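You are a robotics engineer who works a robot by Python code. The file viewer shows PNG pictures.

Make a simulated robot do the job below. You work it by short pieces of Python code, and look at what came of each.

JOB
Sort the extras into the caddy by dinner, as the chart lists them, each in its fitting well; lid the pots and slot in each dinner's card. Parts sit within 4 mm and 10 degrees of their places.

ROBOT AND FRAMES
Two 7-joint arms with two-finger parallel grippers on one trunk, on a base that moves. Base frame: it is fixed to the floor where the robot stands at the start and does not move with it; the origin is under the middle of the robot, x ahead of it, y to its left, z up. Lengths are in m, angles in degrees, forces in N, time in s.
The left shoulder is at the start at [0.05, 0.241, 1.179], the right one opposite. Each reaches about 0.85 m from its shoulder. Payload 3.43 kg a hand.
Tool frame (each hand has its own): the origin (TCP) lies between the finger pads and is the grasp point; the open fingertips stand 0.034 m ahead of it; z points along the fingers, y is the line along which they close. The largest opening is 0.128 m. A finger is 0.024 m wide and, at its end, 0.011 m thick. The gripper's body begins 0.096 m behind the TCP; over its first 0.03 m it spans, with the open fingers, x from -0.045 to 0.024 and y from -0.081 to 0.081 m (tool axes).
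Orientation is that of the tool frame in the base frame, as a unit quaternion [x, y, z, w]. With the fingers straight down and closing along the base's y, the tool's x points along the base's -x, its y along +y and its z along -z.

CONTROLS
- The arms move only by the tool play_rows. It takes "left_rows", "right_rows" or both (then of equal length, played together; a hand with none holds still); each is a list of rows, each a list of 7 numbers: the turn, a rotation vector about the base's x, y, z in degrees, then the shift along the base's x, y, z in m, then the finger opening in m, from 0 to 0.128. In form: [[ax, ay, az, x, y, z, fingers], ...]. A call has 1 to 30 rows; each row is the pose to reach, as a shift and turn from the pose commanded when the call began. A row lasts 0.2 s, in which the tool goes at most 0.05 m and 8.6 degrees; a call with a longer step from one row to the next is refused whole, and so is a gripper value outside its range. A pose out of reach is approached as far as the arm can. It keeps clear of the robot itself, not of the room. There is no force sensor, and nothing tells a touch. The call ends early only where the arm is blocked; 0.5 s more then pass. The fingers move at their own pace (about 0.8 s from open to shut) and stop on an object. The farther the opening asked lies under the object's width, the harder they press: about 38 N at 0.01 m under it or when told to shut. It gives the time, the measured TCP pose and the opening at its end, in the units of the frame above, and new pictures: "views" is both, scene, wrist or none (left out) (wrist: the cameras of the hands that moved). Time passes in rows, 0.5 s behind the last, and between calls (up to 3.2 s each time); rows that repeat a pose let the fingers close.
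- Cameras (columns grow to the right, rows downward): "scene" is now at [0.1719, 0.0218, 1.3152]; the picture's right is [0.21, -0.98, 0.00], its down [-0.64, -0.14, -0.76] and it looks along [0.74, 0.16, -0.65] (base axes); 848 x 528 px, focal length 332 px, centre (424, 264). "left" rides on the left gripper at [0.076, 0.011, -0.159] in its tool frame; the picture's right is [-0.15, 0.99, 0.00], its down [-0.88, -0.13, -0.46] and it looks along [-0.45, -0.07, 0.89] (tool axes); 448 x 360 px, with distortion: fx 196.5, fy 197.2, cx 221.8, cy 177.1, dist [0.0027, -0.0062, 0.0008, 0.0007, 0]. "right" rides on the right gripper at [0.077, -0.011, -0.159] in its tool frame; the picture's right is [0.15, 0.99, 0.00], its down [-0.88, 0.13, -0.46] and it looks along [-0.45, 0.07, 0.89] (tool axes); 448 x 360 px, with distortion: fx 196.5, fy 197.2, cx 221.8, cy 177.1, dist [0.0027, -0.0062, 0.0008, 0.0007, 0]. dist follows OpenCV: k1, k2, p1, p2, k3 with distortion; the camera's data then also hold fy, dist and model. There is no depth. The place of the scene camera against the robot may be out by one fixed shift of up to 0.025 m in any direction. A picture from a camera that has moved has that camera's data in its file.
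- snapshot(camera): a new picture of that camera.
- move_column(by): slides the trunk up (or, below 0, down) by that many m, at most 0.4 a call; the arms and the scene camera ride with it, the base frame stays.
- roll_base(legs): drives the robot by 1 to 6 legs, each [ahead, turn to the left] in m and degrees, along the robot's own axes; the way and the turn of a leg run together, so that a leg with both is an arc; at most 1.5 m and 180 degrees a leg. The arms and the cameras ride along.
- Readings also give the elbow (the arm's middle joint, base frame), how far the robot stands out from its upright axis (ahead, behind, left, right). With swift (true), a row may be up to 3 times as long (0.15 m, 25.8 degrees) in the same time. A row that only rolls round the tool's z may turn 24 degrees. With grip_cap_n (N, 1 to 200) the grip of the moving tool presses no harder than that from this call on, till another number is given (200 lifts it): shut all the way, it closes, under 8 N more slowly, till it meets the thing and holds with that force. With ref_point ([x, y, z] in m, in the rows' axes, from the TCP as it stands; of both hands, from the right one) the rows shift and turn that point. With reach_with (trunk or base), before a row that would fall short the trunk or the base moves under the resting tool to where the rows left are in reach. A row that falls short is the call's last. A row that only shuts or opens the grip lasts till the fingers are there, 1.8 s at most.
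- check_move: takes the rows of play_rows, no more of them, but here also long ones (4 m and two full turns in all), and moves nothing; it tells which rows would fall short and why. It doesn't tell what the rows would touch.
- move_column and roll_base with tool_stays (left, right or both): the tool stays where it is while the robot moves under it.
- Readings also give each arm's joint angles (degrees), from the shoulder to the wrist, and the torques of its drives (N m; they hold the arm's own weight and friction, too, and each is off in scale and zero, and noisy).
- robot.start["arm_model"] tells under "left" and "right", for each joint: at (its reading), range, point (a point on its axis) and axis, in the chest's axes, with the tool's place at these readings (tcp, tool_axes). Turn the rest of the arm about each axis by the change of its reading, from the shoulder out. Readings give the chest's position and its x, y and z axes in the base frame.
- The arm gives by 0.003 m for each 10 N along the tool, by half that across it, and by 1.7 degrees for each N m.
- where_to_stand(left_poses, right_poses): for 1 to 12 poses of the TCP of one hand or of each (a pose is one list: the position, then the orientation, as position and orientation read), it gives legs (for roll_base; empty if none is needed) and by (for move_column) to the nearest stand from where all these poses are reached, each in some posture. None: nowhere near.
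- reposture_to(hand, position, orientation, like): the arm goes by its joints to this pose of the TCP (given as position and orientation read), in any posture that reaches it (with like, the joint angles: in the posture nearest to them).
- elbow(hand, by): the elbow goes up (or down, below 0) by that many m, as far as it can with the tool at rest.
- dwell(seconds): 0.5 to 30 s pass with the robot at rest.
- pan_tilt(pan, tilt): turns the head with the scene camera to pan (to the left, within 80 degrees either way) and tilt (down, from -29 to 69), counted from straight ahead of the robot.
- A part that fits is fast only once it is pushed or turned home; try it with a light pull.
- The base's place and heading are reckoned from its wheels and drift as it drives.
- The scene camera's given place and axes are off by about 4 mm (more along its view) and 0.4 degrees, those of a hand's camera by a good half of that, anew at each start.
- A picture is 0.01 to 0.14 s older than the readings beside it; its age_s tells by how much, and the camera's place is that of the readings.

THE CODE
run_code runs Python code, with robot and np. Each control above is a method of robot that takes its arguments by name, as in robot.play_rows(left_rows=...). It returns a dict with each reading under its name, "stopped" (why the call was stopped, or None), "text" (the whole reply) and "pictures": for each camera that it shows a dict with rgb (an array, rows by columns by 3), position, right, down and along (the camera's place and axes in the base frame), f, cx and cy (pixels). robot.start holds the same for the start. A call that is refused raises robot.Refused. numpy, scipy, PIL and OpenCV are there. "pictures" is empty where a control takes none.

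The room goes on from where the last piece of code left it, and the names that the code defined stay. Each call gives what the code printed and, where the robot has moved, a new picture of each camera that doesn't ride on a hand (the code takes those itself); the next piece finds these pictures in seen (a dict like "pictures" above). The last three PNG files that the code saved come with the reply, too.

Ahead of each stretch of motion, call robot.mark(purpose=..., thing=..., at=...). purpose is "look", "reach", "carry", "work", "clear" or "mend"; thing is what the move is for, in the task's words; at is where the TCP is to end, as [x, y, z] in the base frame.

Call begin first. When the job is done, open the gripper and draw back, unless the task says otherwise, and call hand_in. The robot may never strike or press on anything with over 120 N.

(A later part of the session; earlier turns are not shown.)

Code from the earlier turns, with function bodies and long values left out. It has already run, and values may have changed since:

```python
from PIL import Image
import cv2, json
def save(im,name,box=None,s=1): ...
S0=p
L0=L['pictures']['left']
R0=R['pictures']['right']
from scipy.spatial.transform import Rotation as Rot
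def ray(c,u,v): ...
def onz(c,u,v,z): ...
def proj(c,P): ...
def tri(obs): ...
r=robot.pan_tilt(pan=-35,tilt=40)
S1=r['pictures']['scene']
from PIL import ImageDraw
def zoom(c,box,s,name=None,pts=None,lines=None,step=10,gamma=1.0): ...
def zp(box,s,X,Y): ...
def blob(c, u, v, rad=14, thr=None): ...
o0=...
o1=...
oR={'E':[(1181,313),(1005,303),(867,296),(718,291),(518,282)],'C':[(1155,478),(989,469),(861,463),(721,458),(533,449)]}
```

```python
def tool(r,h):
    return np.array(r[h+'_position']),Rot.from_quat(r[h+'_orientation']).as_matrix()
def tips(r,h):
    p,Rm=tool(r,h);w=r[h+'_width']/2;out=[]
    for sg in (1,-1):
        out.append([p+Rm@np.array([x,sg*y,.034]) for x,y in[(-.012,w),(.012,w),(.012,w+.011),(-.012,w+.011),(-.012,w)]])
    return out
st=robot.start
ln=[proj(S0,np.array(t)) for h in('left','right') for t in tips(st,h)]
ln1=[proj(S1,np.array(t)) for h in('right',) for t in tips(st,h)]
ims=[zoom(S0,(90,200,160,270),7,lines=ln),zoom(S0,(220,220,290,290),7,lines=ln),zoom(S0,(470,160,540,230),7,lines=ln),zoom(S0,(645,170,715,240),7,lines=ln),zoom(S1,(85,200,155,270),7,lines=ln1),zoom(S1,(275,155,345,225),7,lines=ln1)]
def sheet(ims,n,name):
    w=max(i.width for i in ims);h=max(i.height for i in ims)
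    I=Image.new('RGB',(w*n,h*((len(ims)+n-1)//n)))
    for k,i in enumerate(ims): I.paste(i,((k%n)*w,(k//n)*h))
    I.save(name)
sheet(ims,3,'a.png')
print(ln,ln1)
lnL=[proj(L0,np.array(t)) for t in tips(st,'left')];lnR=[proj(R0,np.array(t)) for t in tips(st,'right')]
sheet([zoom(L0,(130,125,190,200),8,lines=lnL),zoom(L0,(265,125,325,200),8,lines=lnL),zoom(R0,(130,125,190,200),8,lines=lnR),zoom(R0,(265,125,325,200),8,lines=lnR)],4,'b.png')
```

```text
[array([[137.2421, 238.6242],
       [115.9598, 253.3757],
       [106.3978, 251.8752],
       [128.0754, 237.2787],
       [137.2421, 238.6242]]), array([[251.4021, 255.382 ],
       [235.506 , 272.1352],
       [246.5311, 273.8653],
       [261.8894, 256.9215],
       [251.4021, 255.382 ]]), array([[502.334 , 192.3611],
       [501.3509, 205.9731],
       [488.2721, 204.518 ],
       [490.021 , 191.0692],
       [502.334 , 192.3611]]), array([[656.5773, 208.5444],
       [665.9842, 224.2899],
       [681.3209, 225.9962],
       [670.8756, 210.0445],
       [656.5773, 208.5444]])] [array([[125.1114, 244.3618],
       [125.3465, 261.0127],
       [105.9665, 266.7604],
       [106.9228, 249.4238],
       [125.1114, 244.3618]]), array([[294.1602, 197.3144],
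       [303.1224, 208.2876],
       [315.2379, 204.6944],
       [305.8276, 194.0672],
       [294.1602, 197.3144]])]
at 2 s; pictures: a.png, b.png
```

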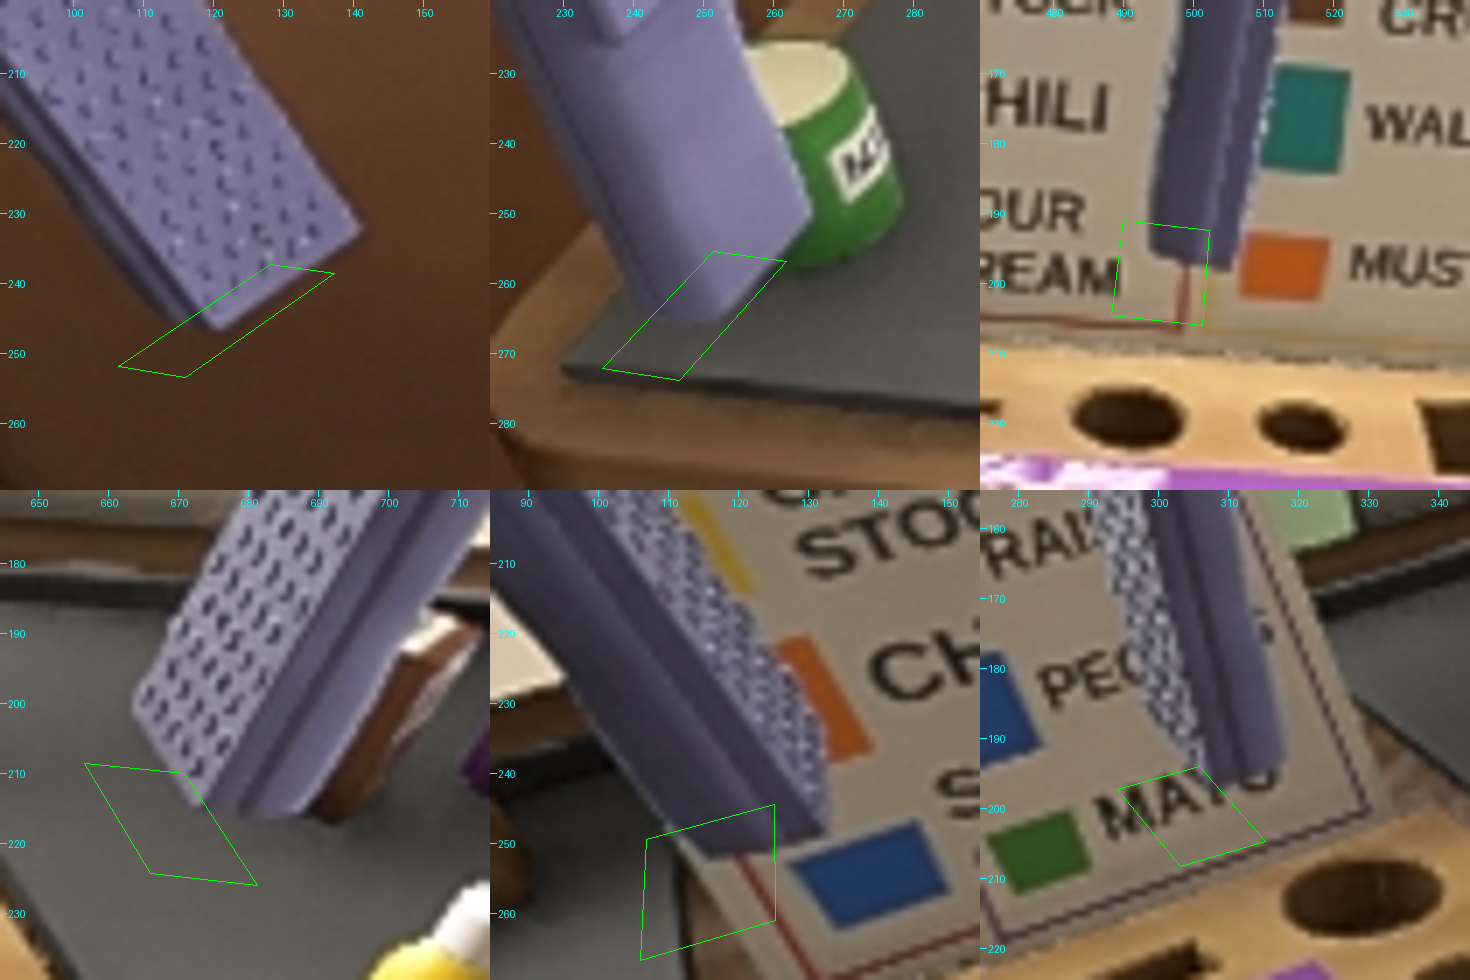

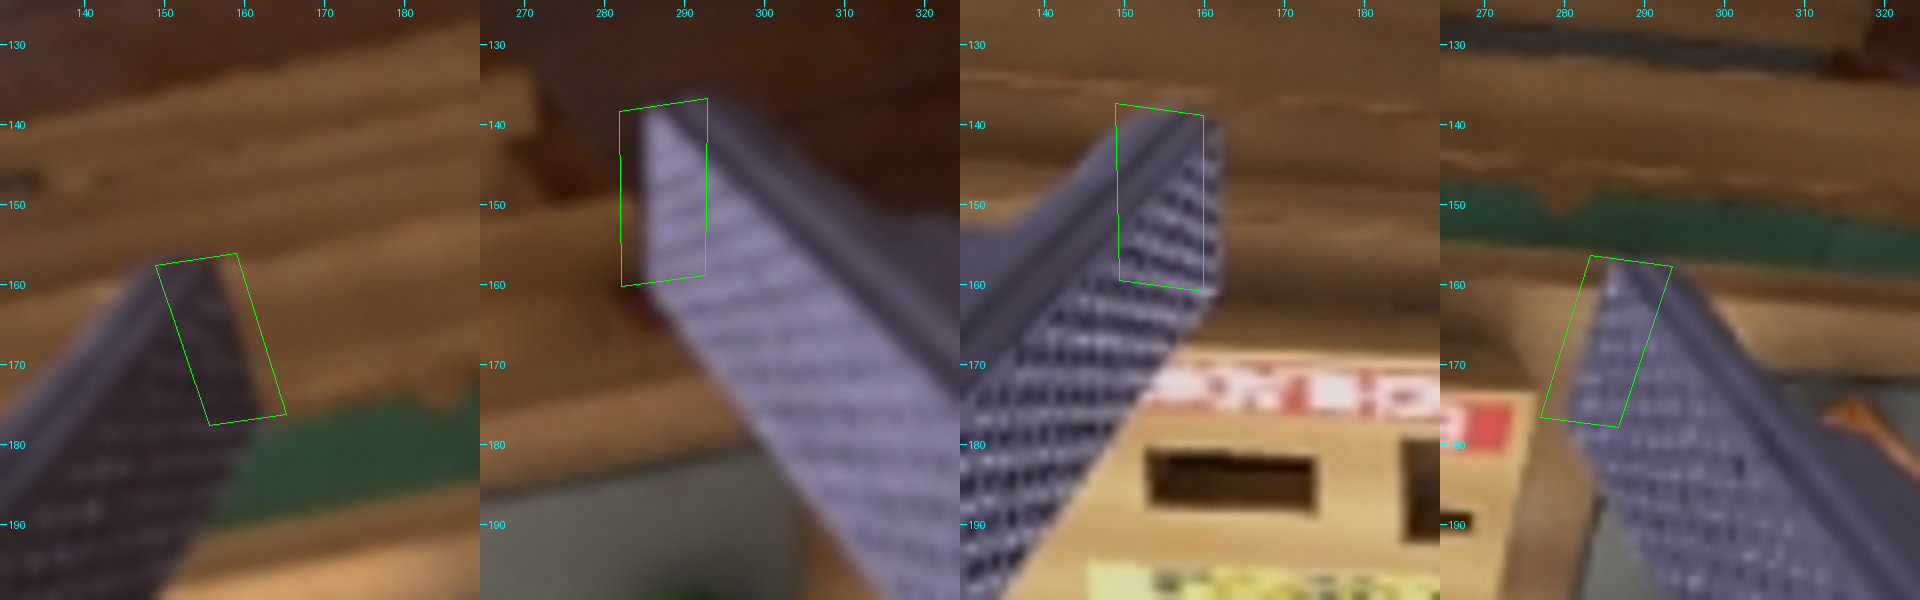

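```python
from scipy.optimize import least_squares
# ---- general bundle adjustment ----
PICS={}   # name -> (cam, kind, station)
OBS=[]    # (pic, pointname, u, v, sigma)
KOBS=[]   # (pic, known base-frame xyz, u, v, sigma)
def addpic(n,c,kind,stn=0): PICS[n]=(c,kind,stn)
CAL={'scene':np.zeros(6),'left':np.zeros(6),'right':np.zeros(6),'shift':np.zeros(3)}
STN={0:np.zeros(3)}; STNC={0:np.zeros(2)}
def fixcam(c,kind,stn=None,CAL_=None,STN_=None):
    C=CAL_ or CAL;S=STN_ or STN
    M=np.array([c['right'],c['down'],c['along']]).T
    U,_,Vt=np.linalg.svd(M);M=U@Vt
    k=C[kind];p=np.array(c['position'])+M@k[:3];M=M@Rot.from_rotvec(k[3:]).as_matrix()
    if kind=='scene':p=p+C['shift']
    if stn:
        s=S[stn];Rz=Rot.from_euler('z',s[2]).as_matrix();cc=np.array([*STNC[stn],0])
        p=Rz@(p-cc)+cc+np.array([s[0],s[1],0]);M=Rz@M
    d=dict(c);d.update(position=p,right=M[:,0],down=M[:,1],along=M[:,2]);return d
def cam(n): 
    c,k,s=PICS[n];return fixcam(c,k,s)
addpic('S0',S0,'scene');addpic('S1',S1,'scene');addpic('L0',L0,'left');addpic('R0',R0,'right')
def ob(pic,name,box,s,X,Y,sg=.5): OBS.append((pic,name,*zp(box,s,X,Y),sg))
for k in 'ECS':
    for i in range(6):
        ob('S0',k+str(i),(420,195),5,*o0[k][i]);ob('S1',k+str(i),(120,190),5,*o1[k][i])
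        if k in oR and i<5: ob('R0',k+str(i),(90,145),7,*oR[k][i],.35)
ob('S0','mLfr',(220,130),6,1131,961);ob('L0','mLfr',(140,170),8,224,288)
ob('S0','mLfl',(220,130),6,62,853);ob('R0','mLfl',(280,150),8,1058,238)
ob('S0','lidA',(220,130),6,748,736);ob('L0','lidA',(140,170),8,701,412,.3)
ob('L0','mayo',(140,170),8,1243,385);ob('R0','mayo',(280,150),8,975,474,.3)
ob('S0','cfl',(420,195),5,62,431);ob('S1','cfl',(120,190),5,175,881);ob('R0','cfl',(90,145),7,1308,204);ob('L0','cfl',(140,170),8,68,361)
ob('S0','mRfl',(420,195),5,1436,634);ob('S1','mRfl',(120,190),5,1487,320);ob('R0','mRfl',(90,145),7,93,75)
ob('S0','cfr',(420,195),5,1366,535);ob('S1','cfr',(120,190),5,1400,280)
ob('S0','cflb',(420,195),5,60,497,1);ob('S1','cflb',(120,190),5,236,946,1)
def kp(r,h,x,sg,outer=0):
    p,Rm=tool(r,h);return p+Rm@np.array([x,sg*(r[h+'_width']/2+outer*.011),.034])
KOBS+= [('S0',kp(st,'left',-.012,1),141.3,232.2,.7),('S0',kp(st,'left',.012,1),120.8,246.7,.7),('S0',kp(st,'left',-.012,-1,1),265.5,249.7,1.5),
 ('S0',kp(st,'right',.012,1),505.3,198.2,.7),('S0',kp(st,'right',-.012,-1),663.2,201,.7),('S0',kp(st,'right',.012,-1),672.5,214.5,.7),('S1',kp(st,'right',.012,1),132.7,248.5,.7),('S1',kp(st,'right',.012,-1),307.5,196.5,1.2),
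 ('L0',kp(st,'left',.012,-1),156.5,156.5,.7),('L0',kp(st,'left',-.012,-1),162.5,177,.7),('L0',kp(st,'left',.012,1),285,138.5,.7),('L0',kp(st,'left',-.012,1),285.5,160.5,.7),
 ('R0',kp(st,'right',.012,-1),162.3,139.5,.7),('R0',kp(st,'right',-.012,-1),162,161,.7),('R0',kp(st,'right',.012,1),285.5,157,.7),('R0',kp(st,'right',-.012,1),280,176.5,.7)]
PT={}
CAD=np.array([.6,.05,.95,np.radians(6),.07,.062,.11,.16,.23,.305]) # x,y of E0, z, yaw, pitch, column offsets
def wellpos(n,CAD_=None):
    q=CAD if CAD_ is None else CAD_
    a='ECS'.index(n[0])*q[4];b=0 if n[1]=='0' else -q[4+int(n[1])]
    return np.array([q[0]+a*np.cos(q[3])-b*np.sin(q[3]),q[1]+a*np.sin(q[3])+b*np.cos(q[3]),q[2]])
iswell=lambda n:len(n)==2 and n[0] in 'ECS' and n[1].isdigit()
def BA(verbose=True):
    global CAD
    names=sorted({o[1] for o in OBS if not iswell(o[1])})
    names=[n for n in names if sum(o[1]==n for o in OBS)>1]
    for n in names:
        if n not in PT: PT[n]=tri([(cam(o[0]),o[2],o[3]) for o in OBS if o[1]==n])[0]
    sts=[s for s in STN if s]
    x0=np.concatenate([CAL['scene'],CAL['left'],CAL['right'],CAL['shift'],CAD]+[STN[s] for s in sts]+[PT[n] for n in names])
    def un(x):
        C={'scene':x[:6],'left':x[6:12],'right':x[12:18],'shift':x[18:21]};q=x[21:31]
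        S={0:np.zeros(3)};i=31
        for s in sts:S[s]=x[i:i+3];i+=3
        return C,q,S,{n:x[i+3*j:i+3*j+3] for j,n in enumerate(names)}
    use=[o for o in OBS if iswell(o[1]) or o[1] in names]
    def res(x):
        C,q,S,P=un(x);cs={n:fixcam(c,k,s,C,S) for n,(c,k,s) in PICS.items()}
        r=[]
        for pic,n,u,v,sg in use: r.append((proj(cs[pic],wellpos(n,q) if iswell(n) else P[n])[0]-(u,v))/sg)
        for pic,X,u,v,sg in KOBS:
            c,k,s=PICS[pic];r.append((proj(fixcam(c,k,None,C,S),X)[0]-(u,v))/sg)
        a=np.radians
        r+=[C['scene']/[.004,.004,.01,a(.4),a(.4),a(.4)],C['left']/[.0025,.0025,.006,a(.25),a(.25),a(.25)],C['right']/[.0025,.0025,.006,a(.25),a(.25),a(.25)],C['shift']/.012]
        r+=[S[s]/[.015,.015,a(1.5)] for s in sts]
        return np.concatenate(r)
    sol=least_squares(res,x0,x_scale=.002,loss='soft_l1',f_scale=2)
    C,q,S,P=un(sol.x);CAL.update(C);CAD=q;STN.update(S);PT.update(P)
    r=res(sol.x);sd=np.sqrt(np.diag(np.linalg.inv(sol.jac.T@sol.jac)))
    if verbose:
        for k in CAL: print(k,CAL[k][:3]*1000,np.degrees(CAL[k][3:]))
        print('CAD',CAD,'yaw',np.degrees(CAD[3]),'sd',sd[21:25]);print(STN)
        print('rms',np.sqrt(np.mean(r**2)))
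        for i,o in enumerate(use+KOBS):
            if np.hypot(*r[2*i:2*i+2])>2.2: print('  big',o[0],o[1],r[2*i:2*i+2]*o[4])
BA();print(PT)
```

```text
scene [ 2.1932  1.0097 -2.8394] [-0.4306 -0.0157  0.0832]
left [ 0.0107 -1.8264  8.6009] [-0.2248 -0.057  -0.1097]
right [-2.3923 -1.0707 -0.3141] [-0.2632  0.0381 -0.2024]
shift [-1.2965  6.4397 -4.8057] []
CAD [0.5986 0.0609 0.9342 0.0945 0.0736 0.064  0.1134 0.1673 0.2385 0.3164] yaw 5.412825632395809 sd [0.0019 0.0006 0.0017 0.0025]
{0: array([0., 0., 0.])}
rms 0.47734203623794025
{'cfl': array([0.5507, 0.0942, 0.9335]), 'cflb': array([0.5534, 0.095 , 0.8996]), 'cfr': array([ 0.5835, -0.2999,  0.9377]), 'lidA': array([0.61  , 0.274 , 0.9156]), 'mLfl': array([0.5249, 0.4594, 0.9071]), 'mLfr': array([0.5491, 0.135 , 0.9057]), 'mRfl': array([ 0.5768, -0.3324,  0.907 ]), 'mayo': array([0.5897, 0.4275, 0.9547])}
at 2 s; pictures: none, as the robot has not moved
```

```python
def rect(c,z,ctr,half,yaw=0,res=.0005,grid=.01):
    # top view: up = +x', left = +y'
    hx,hy=half
    a=np.arange(hx,-hx,-res);b=np.arange(hy,-hy,-res);A,B=np.meshgrid(a,b,indexing='ij')
    P=np.stack([ctr[0]+A*np.cos(yaw)-B*np.sin(yaw),ctr[1]+A*np.sin(yaw)+B*np.cos(yaw),np.full_like(A,z)],-1).reshape(-1,3)
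    uv=proj(c,P).reshape(*A.shape,2).astype(np.float32)
    I=Image.fromarray(cv2.remap(c['rgb'],uv[...,0],uv[...,1],cv2.INTER_CUBIC));D=ImageDraw.Draw(I)
    if grid:
        for t in np.arange(-int(hy/grid),int(hy/grid)+1):
            x=(hy-t*grid)/res;D.line([x,0,x,5],fill='cyan');D.text((x-6,6),str(int(round(t*grid*1000))),fill='cyan')
        for t in np.arange(-int(hx/grid),int(hx/grid)+1):
            y=(hx-t*grid)/res;D.line([0,y,5,y],fill='cyan');D.text((6,y-5),str(int(round(t*grid*1000))),fill='cyan')
    return I
cc=wellpos('C3')
sheet([rect(cam(n),CAD[2],cc,(.13,.22),CAD[3],.0004,.02) for n in('S0','S1')],1,'a.png')
zoom(S1,(350,115,515,235),9,'b.png')
zoom(S0,(670,155,848,330),7,'c.png')
```

```text
at 2 s; pictures: a.png, b.png, c.png
```

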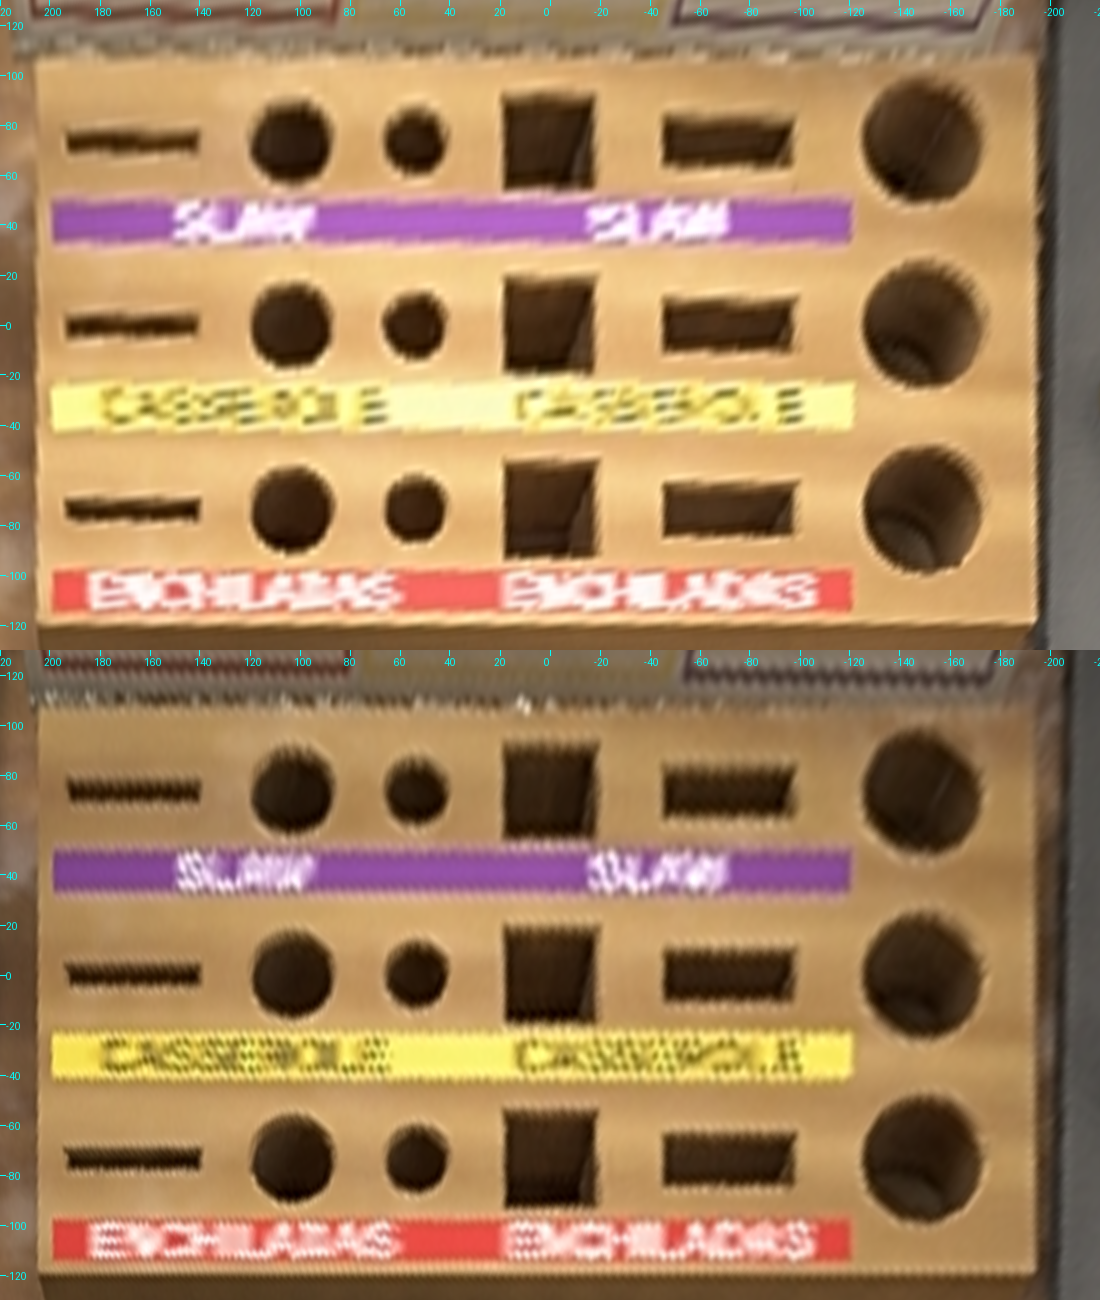

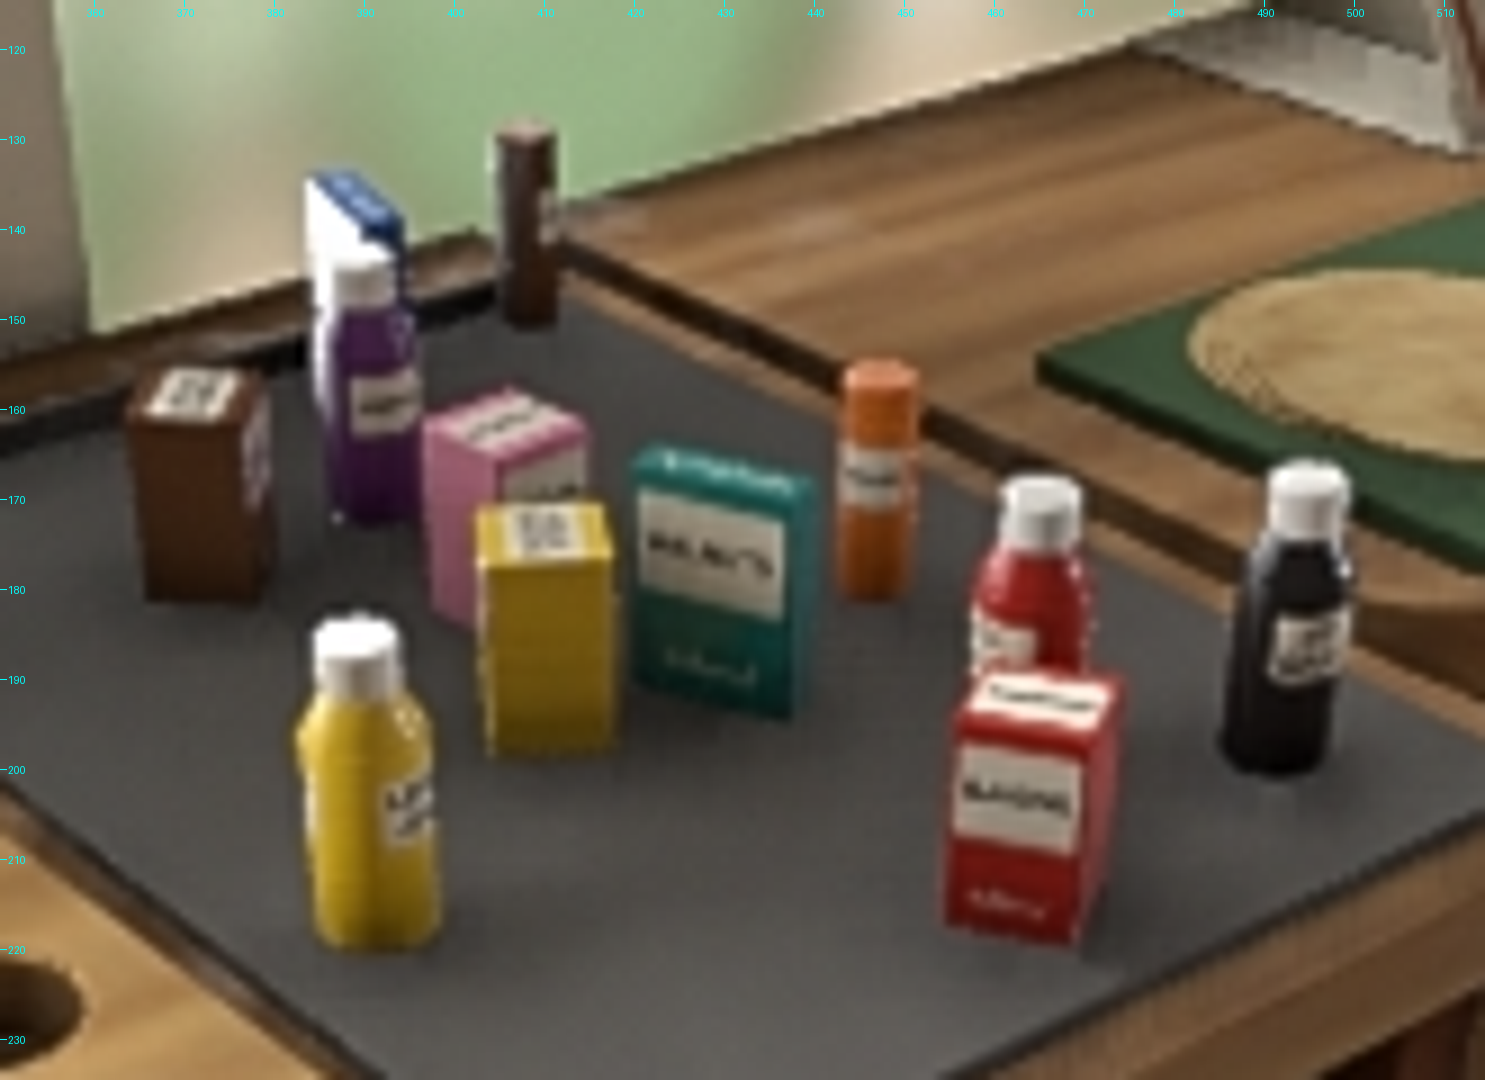

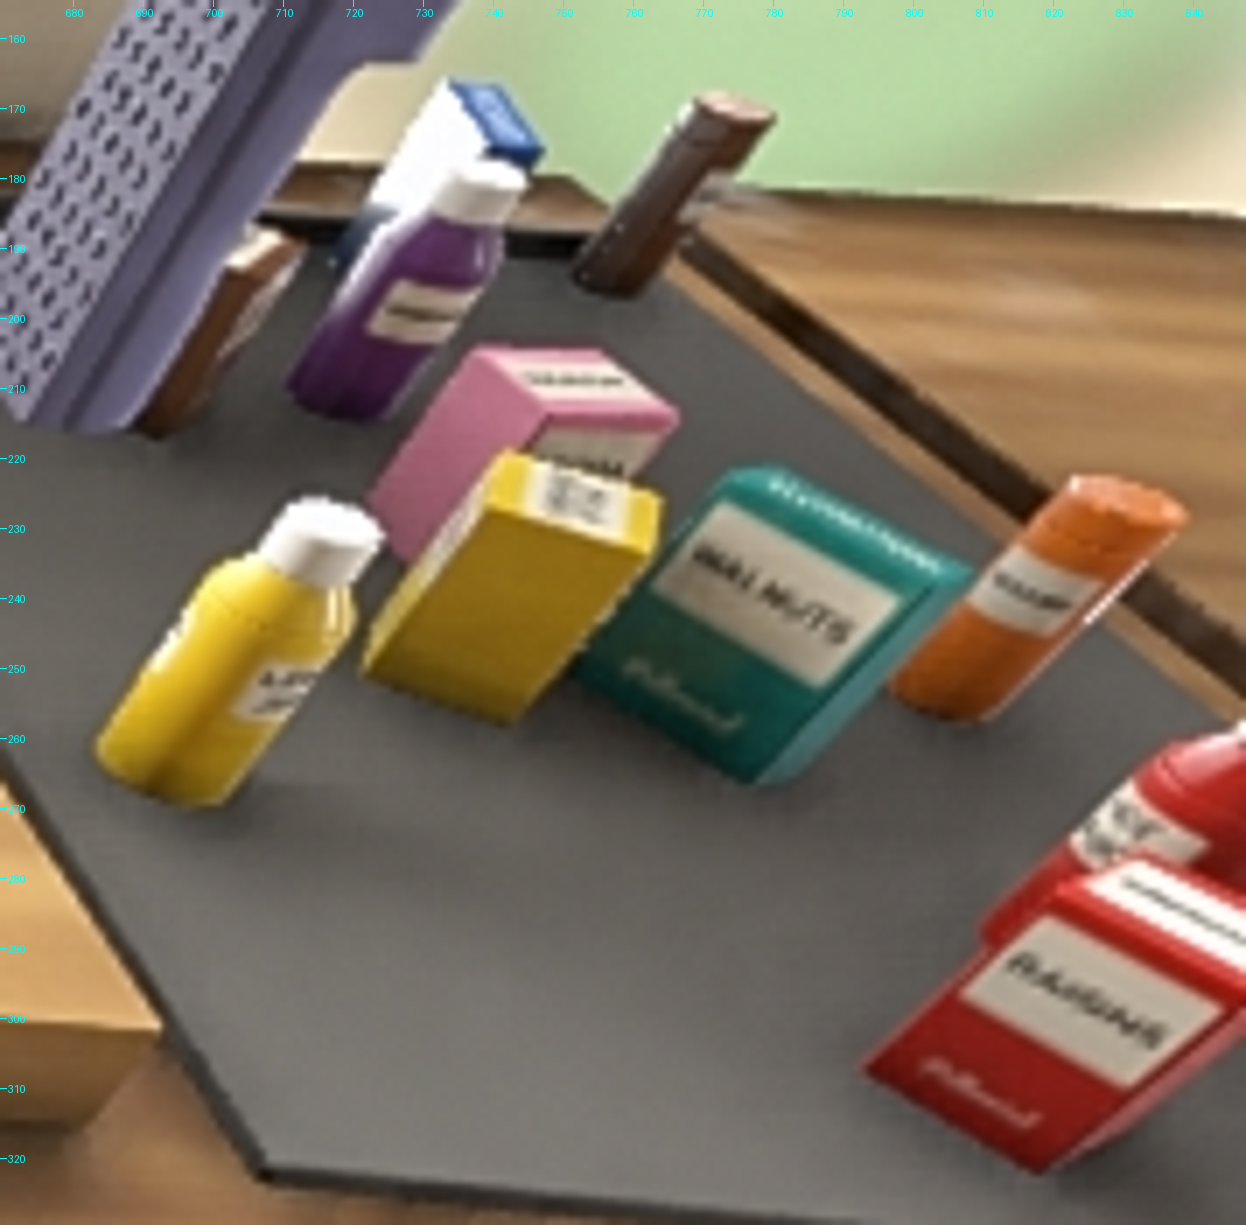

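```python
ZM=0.905
def boxpts(o):
    x,y,a,w,d,h=o['x'],o['y'],o['yaw'],o['w'],o['d'],o['h'];z=o.get('z',ZM)
    ex=np.array([np.cos(a),np.sin(a),0]);ey=np.array([-np.sin(a),np.cos(a),0])
    # order: front-left, front-right, back-right, back-left ; bottom then top
    return np.array([np.array([x,y,z+t*h])+sx*d/2*ex+sy*w/2*ey for t in(0,1) for sx,sy in[(-1,1),(-1,-1),(1,-1),(1,1)]])
def circ(x,y,z,r,n=32):
    t=np.linspace(0,2*np.pi,n+1);return np.stack([x+r*np.cos(t),y+r*np.sin(t),np.full_like(t,z)],1)
def fitbox(obs,init,free=('x','y','yaw','w','d','h')):
    o=dict(init)
    def res(p):
        o.update(zip(free,p));B=boxpts(o)
        return np.concatenate([proj(c,B[i])[0]-uv for c,i,uv in obs])
    s=least_squares(res,[init[k] for k in free]);res(s.x)
    return {k:(round(float(v),4) if not isinstance(v,str) else v) for k,v in o.items()},np.sqrt(np.mean(s.fun**2))
c0,c1,cL,cR=cam('S0'),cam('S1'),cam('L0'),cam('R0')
z1=lambda X,Y:zp((350,115),9,X,Y);z0=lambda X,Y:zp((670,155),7,X,Y);zl=lambda X,Y:zp((220,130),6,X,Y);zL=lambda X,Y:zp((140,170),8,X,Y)
B={}
I=lambda x,y,a,w=.034,d=.034,h=.06:dict(x=x,y=y,yaw=np.radians(a),w=w,d=d,h=h)
B['raisins']=fitbox([(c1,0,z1(942,925)),(c1,1,z1(1077,944)),(c1,4,z1(954,716)),(c1,5,z1(1098,735)),(c1,6,z1(1128,680)),(c1,7,z1(985,664)),(c0,0,z0(860,1068)),(c0,1,z0(1040,1176)),(c0,4,z0(1060,890))],I(.6,-.5,-45))
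B['stock']=fitbox([(c1,0,z1(486,756)),(c1,1,z1(616,752)),(c1,4,z1(478,565)),(c1,5,z1(616,561)),(c1,6,z1(606,500)),(c1,7,z1(474,505)),(c0,0,z0(362,672)),(c0,1,z0(512,726)),(c0,4,z0(482,512)),(c0,5,z0(645,555)),(c0,6,z0(664,495)),(c0,7,z0(508,451))],I(.7,-.45,-30))
B['pink']=fitbox([(c1,4,z1(500,465)),(c1,5,z1(592,428)),(c1,6,z1(510,388)),(c1,7,z1(420,422)),(c0,4,z0(550,418)),(c0,5,z0(682,418)),(c0,6,z0(598,348)),(c0,7,z0(470,347)),(c0,3,z0(368,498)),(c1,3,z1(432,608))],I(.75,-.48,10))
B['crumbs']=fitbox([(c1,0,z1(144,600)),(c1,1,z1(260,604)),(c1,4,z1(125,420)),(c1,5,z1(243,424)),(c1,6,z1(264,370)),(c1,7,z1(146,366)),(c0,1,z0(158,440)),(c0,6,z0(306,240))],I(.8,-.45,-35))
B['walnuts']=fitbox([(c1,0,z1(632,684)),(c1,1,z1(790,720)),(c1,4,z1(630,468)),(c1,5,z1(800,500)),(c1,6,z1(822,475)),(c1,7,z1(655,442)),(c0,1,z0(752,786)),(c0,4,z0(722,478)),(c0,5,z0(935,587)),(c0,6,z0(975,570)),(c0,7,z0(770,463))],I(.7,-.52,-50,.05,.018,.068))
B['pecans']=fitbox([(c1,4,z1(305,178)),(c1,7,z1(348,170)),(c1,6,z1(405,217)),(c1,5,z1(362,226)),(c0,4,z0(448,82)),(c0,7,z0(497,84)),(c0,6,z0(544,153)),(c0,5,z0(492,152)),(c0,0,z0(330,262))],I(.88,-.52,-90,.05,.018,.068))
B['chili']=fitbox([(c0,0,zl(893,921)),(c0,1,zl(1040,862)),(c0,4,zl(862,745)),(c0,5,zl(1024,686)),(c0,6,zl(998,657)),(c0,7,zl(838,712)),(cL,0,zL(447,264)),(cL,3,zL(487,290)),(cL,4,zL(432,400)),(cL,7,zL(468,432)),(cL,5,zL(322,515))],I(.58,.19,35,.05,.018,.068))
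for k,v in B.items():print(k,v,np.degrees(v[0]['yaw']))
# cylinders: top centre + bottom front point
def fitcyl(obs,r,init):
    def res(p):
        out=[]
        for c,kind,uv in obs:
            if kind=='t': out+=list(proj(c,[p[0],p[1],ZM+p[2]])[0]-uv)
            else:
                q=proj(c,circ(p[0],p[1],ZM,r,200));out.append(q[:,1].max()-uv[1])
        return out
    s=least_squares(res,init);return s.x,np.round(s.fun,2)
C={}
C['lemon']=fitcyl([(c1,'t',z1(356,633)),(c1,'b',z1(378,950)),(c0,'t',z0(331,524)),(c0,'b',z0(200,805))],.015,[.65,-.38,.08])
C['vinegar']=fitcyl([(c1,'t',z1(358,256)),(c1,'b',z1(378,526)),(c0,'t',z0(490,177)),(c0,'b',z0(200,420))],.015,[.65,-.38,.08])
C['soy']=fitcyl([(c1,'t',z1(1310,476)),(c1,'b',z1(378,775))],.015,[.65,-.6,.08])
C['hot']=onz(c1,*z1(1042,490),ZM+C['lemon'][0][2])
C['sesame']=fitcyl([(c1,'t',z1(881,373)),(c1,'b',z1(378,602)),(c0,'t',z0(1130,501)),(c0,'b',z0(200,722))],.011,[.65,-.6,.08])
C['cumin']=fitcyl([(c1,'t',z1(527,129)),(c1,'b',z1(378,328)),(c0,'t',z0(736,107)),(c0,'b',z0(200,298))],.011,[.65,-.6,.08])
C['thyme']=fitcyl([(c0,'t',zl(915,382)),(c0,'b',zl(915,559))],.011,[.75,.25,.07])
C['mustard']=fitcyl([(c0,'t',zl(796,322)),(c0,'b',zl(915,456))],.022,[.75,.25,.07])
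C['cream']=fitcyl([(c0,'t',zl(1122,433)),(c0,'b',zl(915,574))],.022,[.75,.25,.07])
for k,v in C.items():print(k,v)
for n,p in dict(lidB=(1050,696),lidC=(605,354)).items():print(n,onz(c0,*zl(*p),.915))
print('rack',[onz(c0,*zl(*p),ZM) for p in[(612,277),(1224,316)]])
print('cards',[onz(c0,*zl(*p),ZM+.02) for p in[(667,235),(768,237),(868,247),(970,251),(1067,258),(1174,262)]])
print('chart',tri([(c0,448.3,65),(c1,46.5,104)]),tri([(c0,438,206.5),(c1,127,277)]))
save(S1,'a.png',(0,0,424,300),3);save(L0,'b.png',(40,0,260,80),6);save(R0,'c.png',(160,0,340,60),6)
```

```text
raisins ({'x': 0.6346, 'y': -0.5018, 'yaw': -0.9224, 'w': 0.0341, 'd': 0.0284, 'h': 0.0584}, np.float64(0.3070494600611825)) -52.84962702286713
stock ({'x': 0.7854, 'y': -0.4568, 'yaw': -0.5337, 'w': 0.0342, 'd': 0.0375, 'h': 0.0556}, np.float64(0.43025610038682705)) -30.578757526132033
pink ({'x': 0.8531, 'y': -0.4882, 'yaw': 0.1222, 'w': 0.0339, 'd': 0.0358, 'h': 0.0545}, np.float64(0.5834576263452456)) 7.00154425649866
crumbs ({'x': 0.9203, 'y': -0.4223, 'yaw': -0.6633, 'w': 0.0342, 'd': 0.0394, 'h': 0.0558}, np.float64(0.1658511447174442)) -38.0042905510275
walnuts ({'x': 0.7721, 'y': -0.5063, 'yaw': -1.037, 'w': 0.0487, 'd': 0.0164, 'h': 0.0651}, np.float64(0.3076443654405787)) -59.41572335506636
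pecans ({'x': 1.0042, 'y': -0.5271, 'yaw': -1.7434, 'w': 0.0517, 'd': 0.0137, 'h': 0.0673}, np.float64(0.2777459342368127)) -99.88946200310772
chili ({'x': 0.5721, 'y': 0.1944, 'yaw': 0.763, 'w': 0.0482, 'd': 0.015, 'h': 0.0674}, np.float64(0.4869997550437125)) 43.71667976848181
lemon (array([ 0.7233, -0.3636,  0.0785]), array([ 0.21,  0.3 ,  0.22,  0.03, -0.26, -0.18]))
vinegar (array([ 0.9338, -0.4888,  0.078 ]), array([ 0.49, -0.05, -0.34, -0.37, -0.24,  0.4 ]))
soy (array([ 0.6576, -0.6096,  0.0788]), array([ 0., -0.,  0.]))
hot [ 0.6914 -0.5478  0.9835]
sesame (array([ 0.7984, -0.5818,  0.0655]), array([ 0.59, -0.05, -0.1 , -0.29, -0.23,  0.19]))
cumin (array([ 1.0347, -0.612 ,  0.0647]), array([ 0.01, -0.15, -0.14, -0.06,  0.08,  0.13]))
thyme (array([0.741 , 0.2573, 0.0653]), array([ 0., -0.,  0.]))
mustard (array([0.8087, 0.3299, 0.0453]), array([ 0., -0.,  0.]))
cream (array([0.757 , 0.189 , 0.0444]), array([0., 0., 0.]))
lidB [0.6501 0.187  0.915 ]
lidC [0.8295 0.4258 0.915 ]
rack [array([0.9117, 0.4634, 0.905 ]), array([0.932 , 0.1901, 0.905 ])]
cards [array([0.9171, 0.4357, 0.925 ]), array([0.9243, 0.3918, 0.925 ]), array([0.9241, 0.3458, 0.925 ]), array([0.9295, 0.3014, 0.925 ]), array([0.9317, 0.2588, 0.925 ]), array([0.9375, 0.2131, 0.925 ])]
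chart (array([1.4532, 0.215 , 1.0747]), [1.0, 1.0]) (array([0.8125, 0.1308, 0.9121]), [0.3, 0.3])
at 2 s; pictures: a.png, b.png, c.png
```

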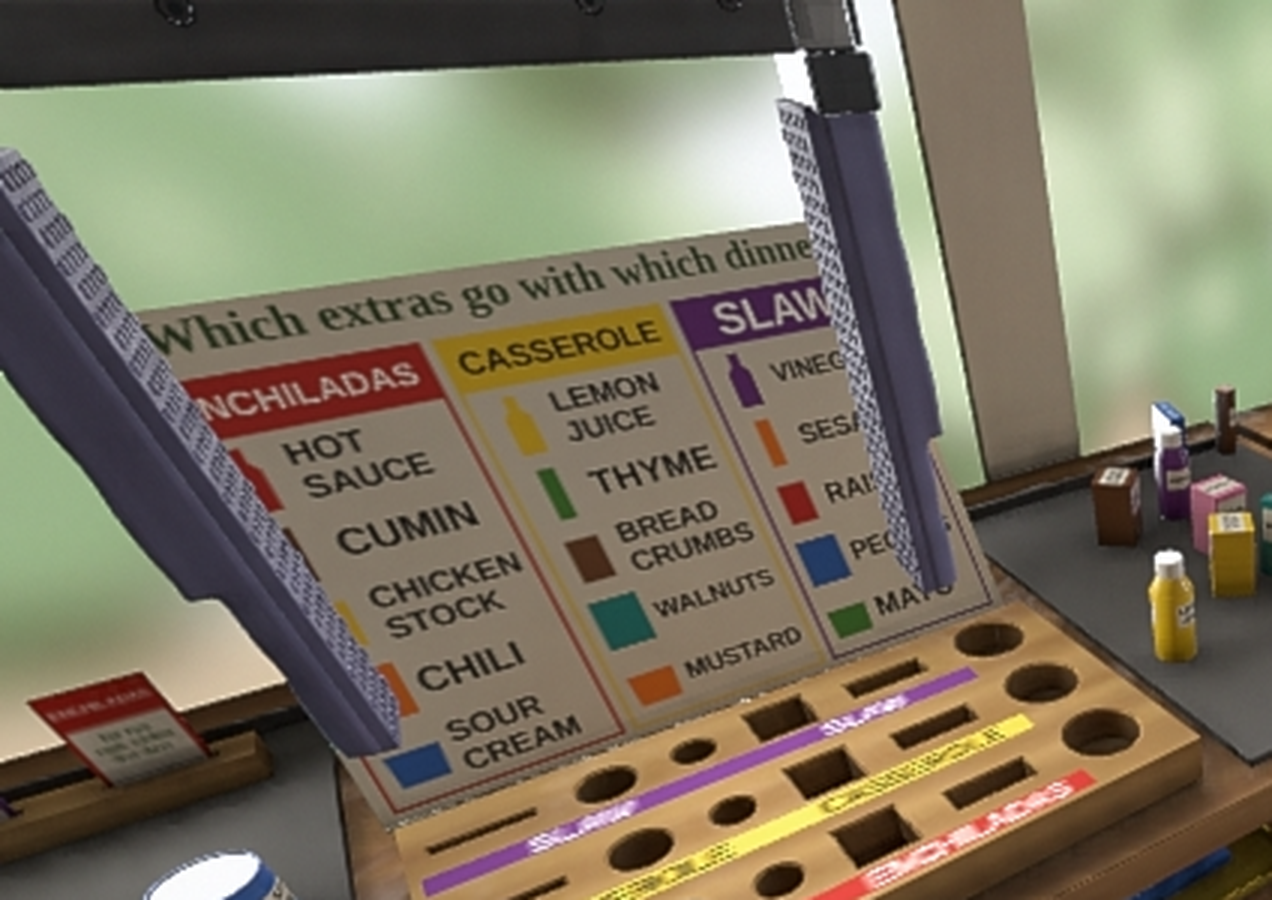

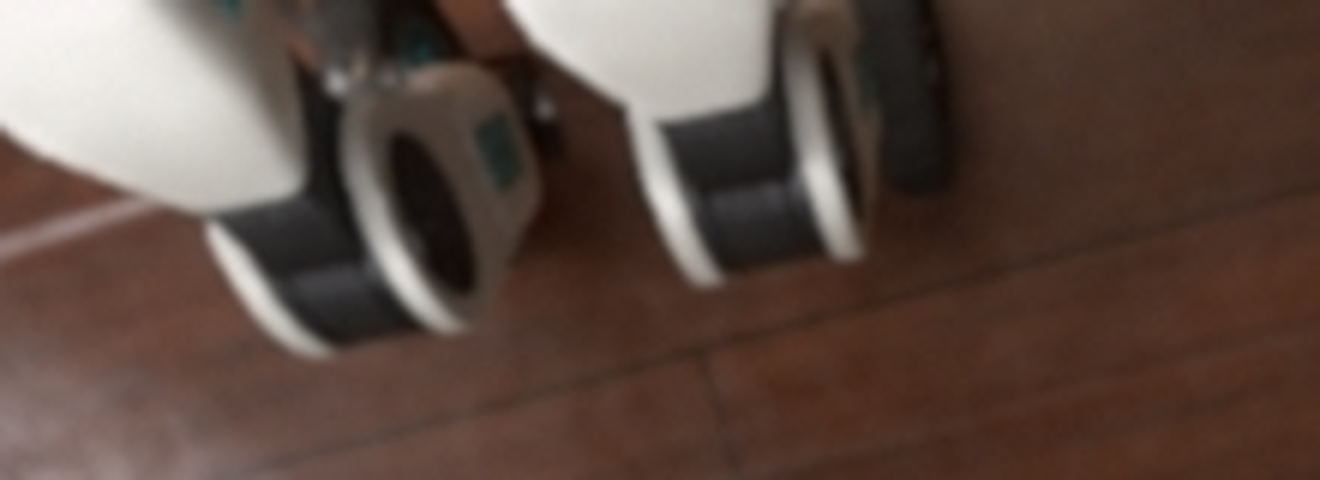

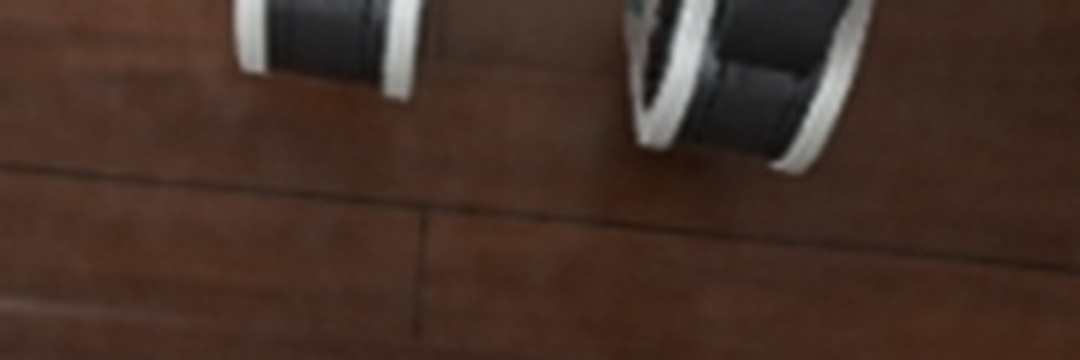

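```python
a=lambda X,Y:zp((40,0),6,X,Y);b=lambda X,Y:zp((160,0),6,X,Y)
for pl,pr in [((845,260),(790,173)),((708,287),(655,150)),((450,333),(398,99)),((318,358),(254,73))]:
    print('knee',tri([(cL,*a(*pl)),(cR,*b(*pr))]))
print('wheel',onz(cL,*a(920,195),.08))
s=lambda X,Y:zp((0,0),3,X,Y)
# chart points
for n,p0,p1 in [('redTR',(503+12,87),s(418,342)),('yelTR',(577.5,88),s(660,303)),('purTL',(581,88),s(671,301)),('redBR',(498,207),s(624,733)),('purBR',(625,215),s(985,598))]:
    print(n,tri([(c0,*p0),(c1,*p1)]))
zoom(S0,(430,55,670,225),5,'a.png')
zoom(S0,(210,250,500,470),4,'b.png',gamma=.7)
zoom(R0,(200,80,440,200),5,'c.png',gamma=.7)
```

```text
knee (array([0.1627, 0.1711, 0.4316]), [1.2, 1.2])
knee (array([0.1636, 0.0831, 0.4296]), [1.3, 1.3])
knee (array([ 0.1639, -0.0824,  0.4367]), [1.2, 1.2])
knee (array([ 0.1636, -0.1726,  0.433 ]), [1.2, 1.2])
wheel [0.0746 0.1892 0.08  ]
redTR (array([0.9015, 0.0009, 1.1449]), [1.5, 1.5])
yelTR (array([ 1.0018, -0.1326,  1.1255]), [0.8, 0.8])
purTL (array([ 1.0026, -0.1398,  1.1257]), [0.7, 0.7])
redBR (array([ 0.8449, -0.0028,  0.9083]), [0.3, 0.3])
purBR (array([ 0.8183, -0.2565,  0.9395]), [2.0, 2.0])
at 2 s; pictures: a.png, b.png, c.png
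```

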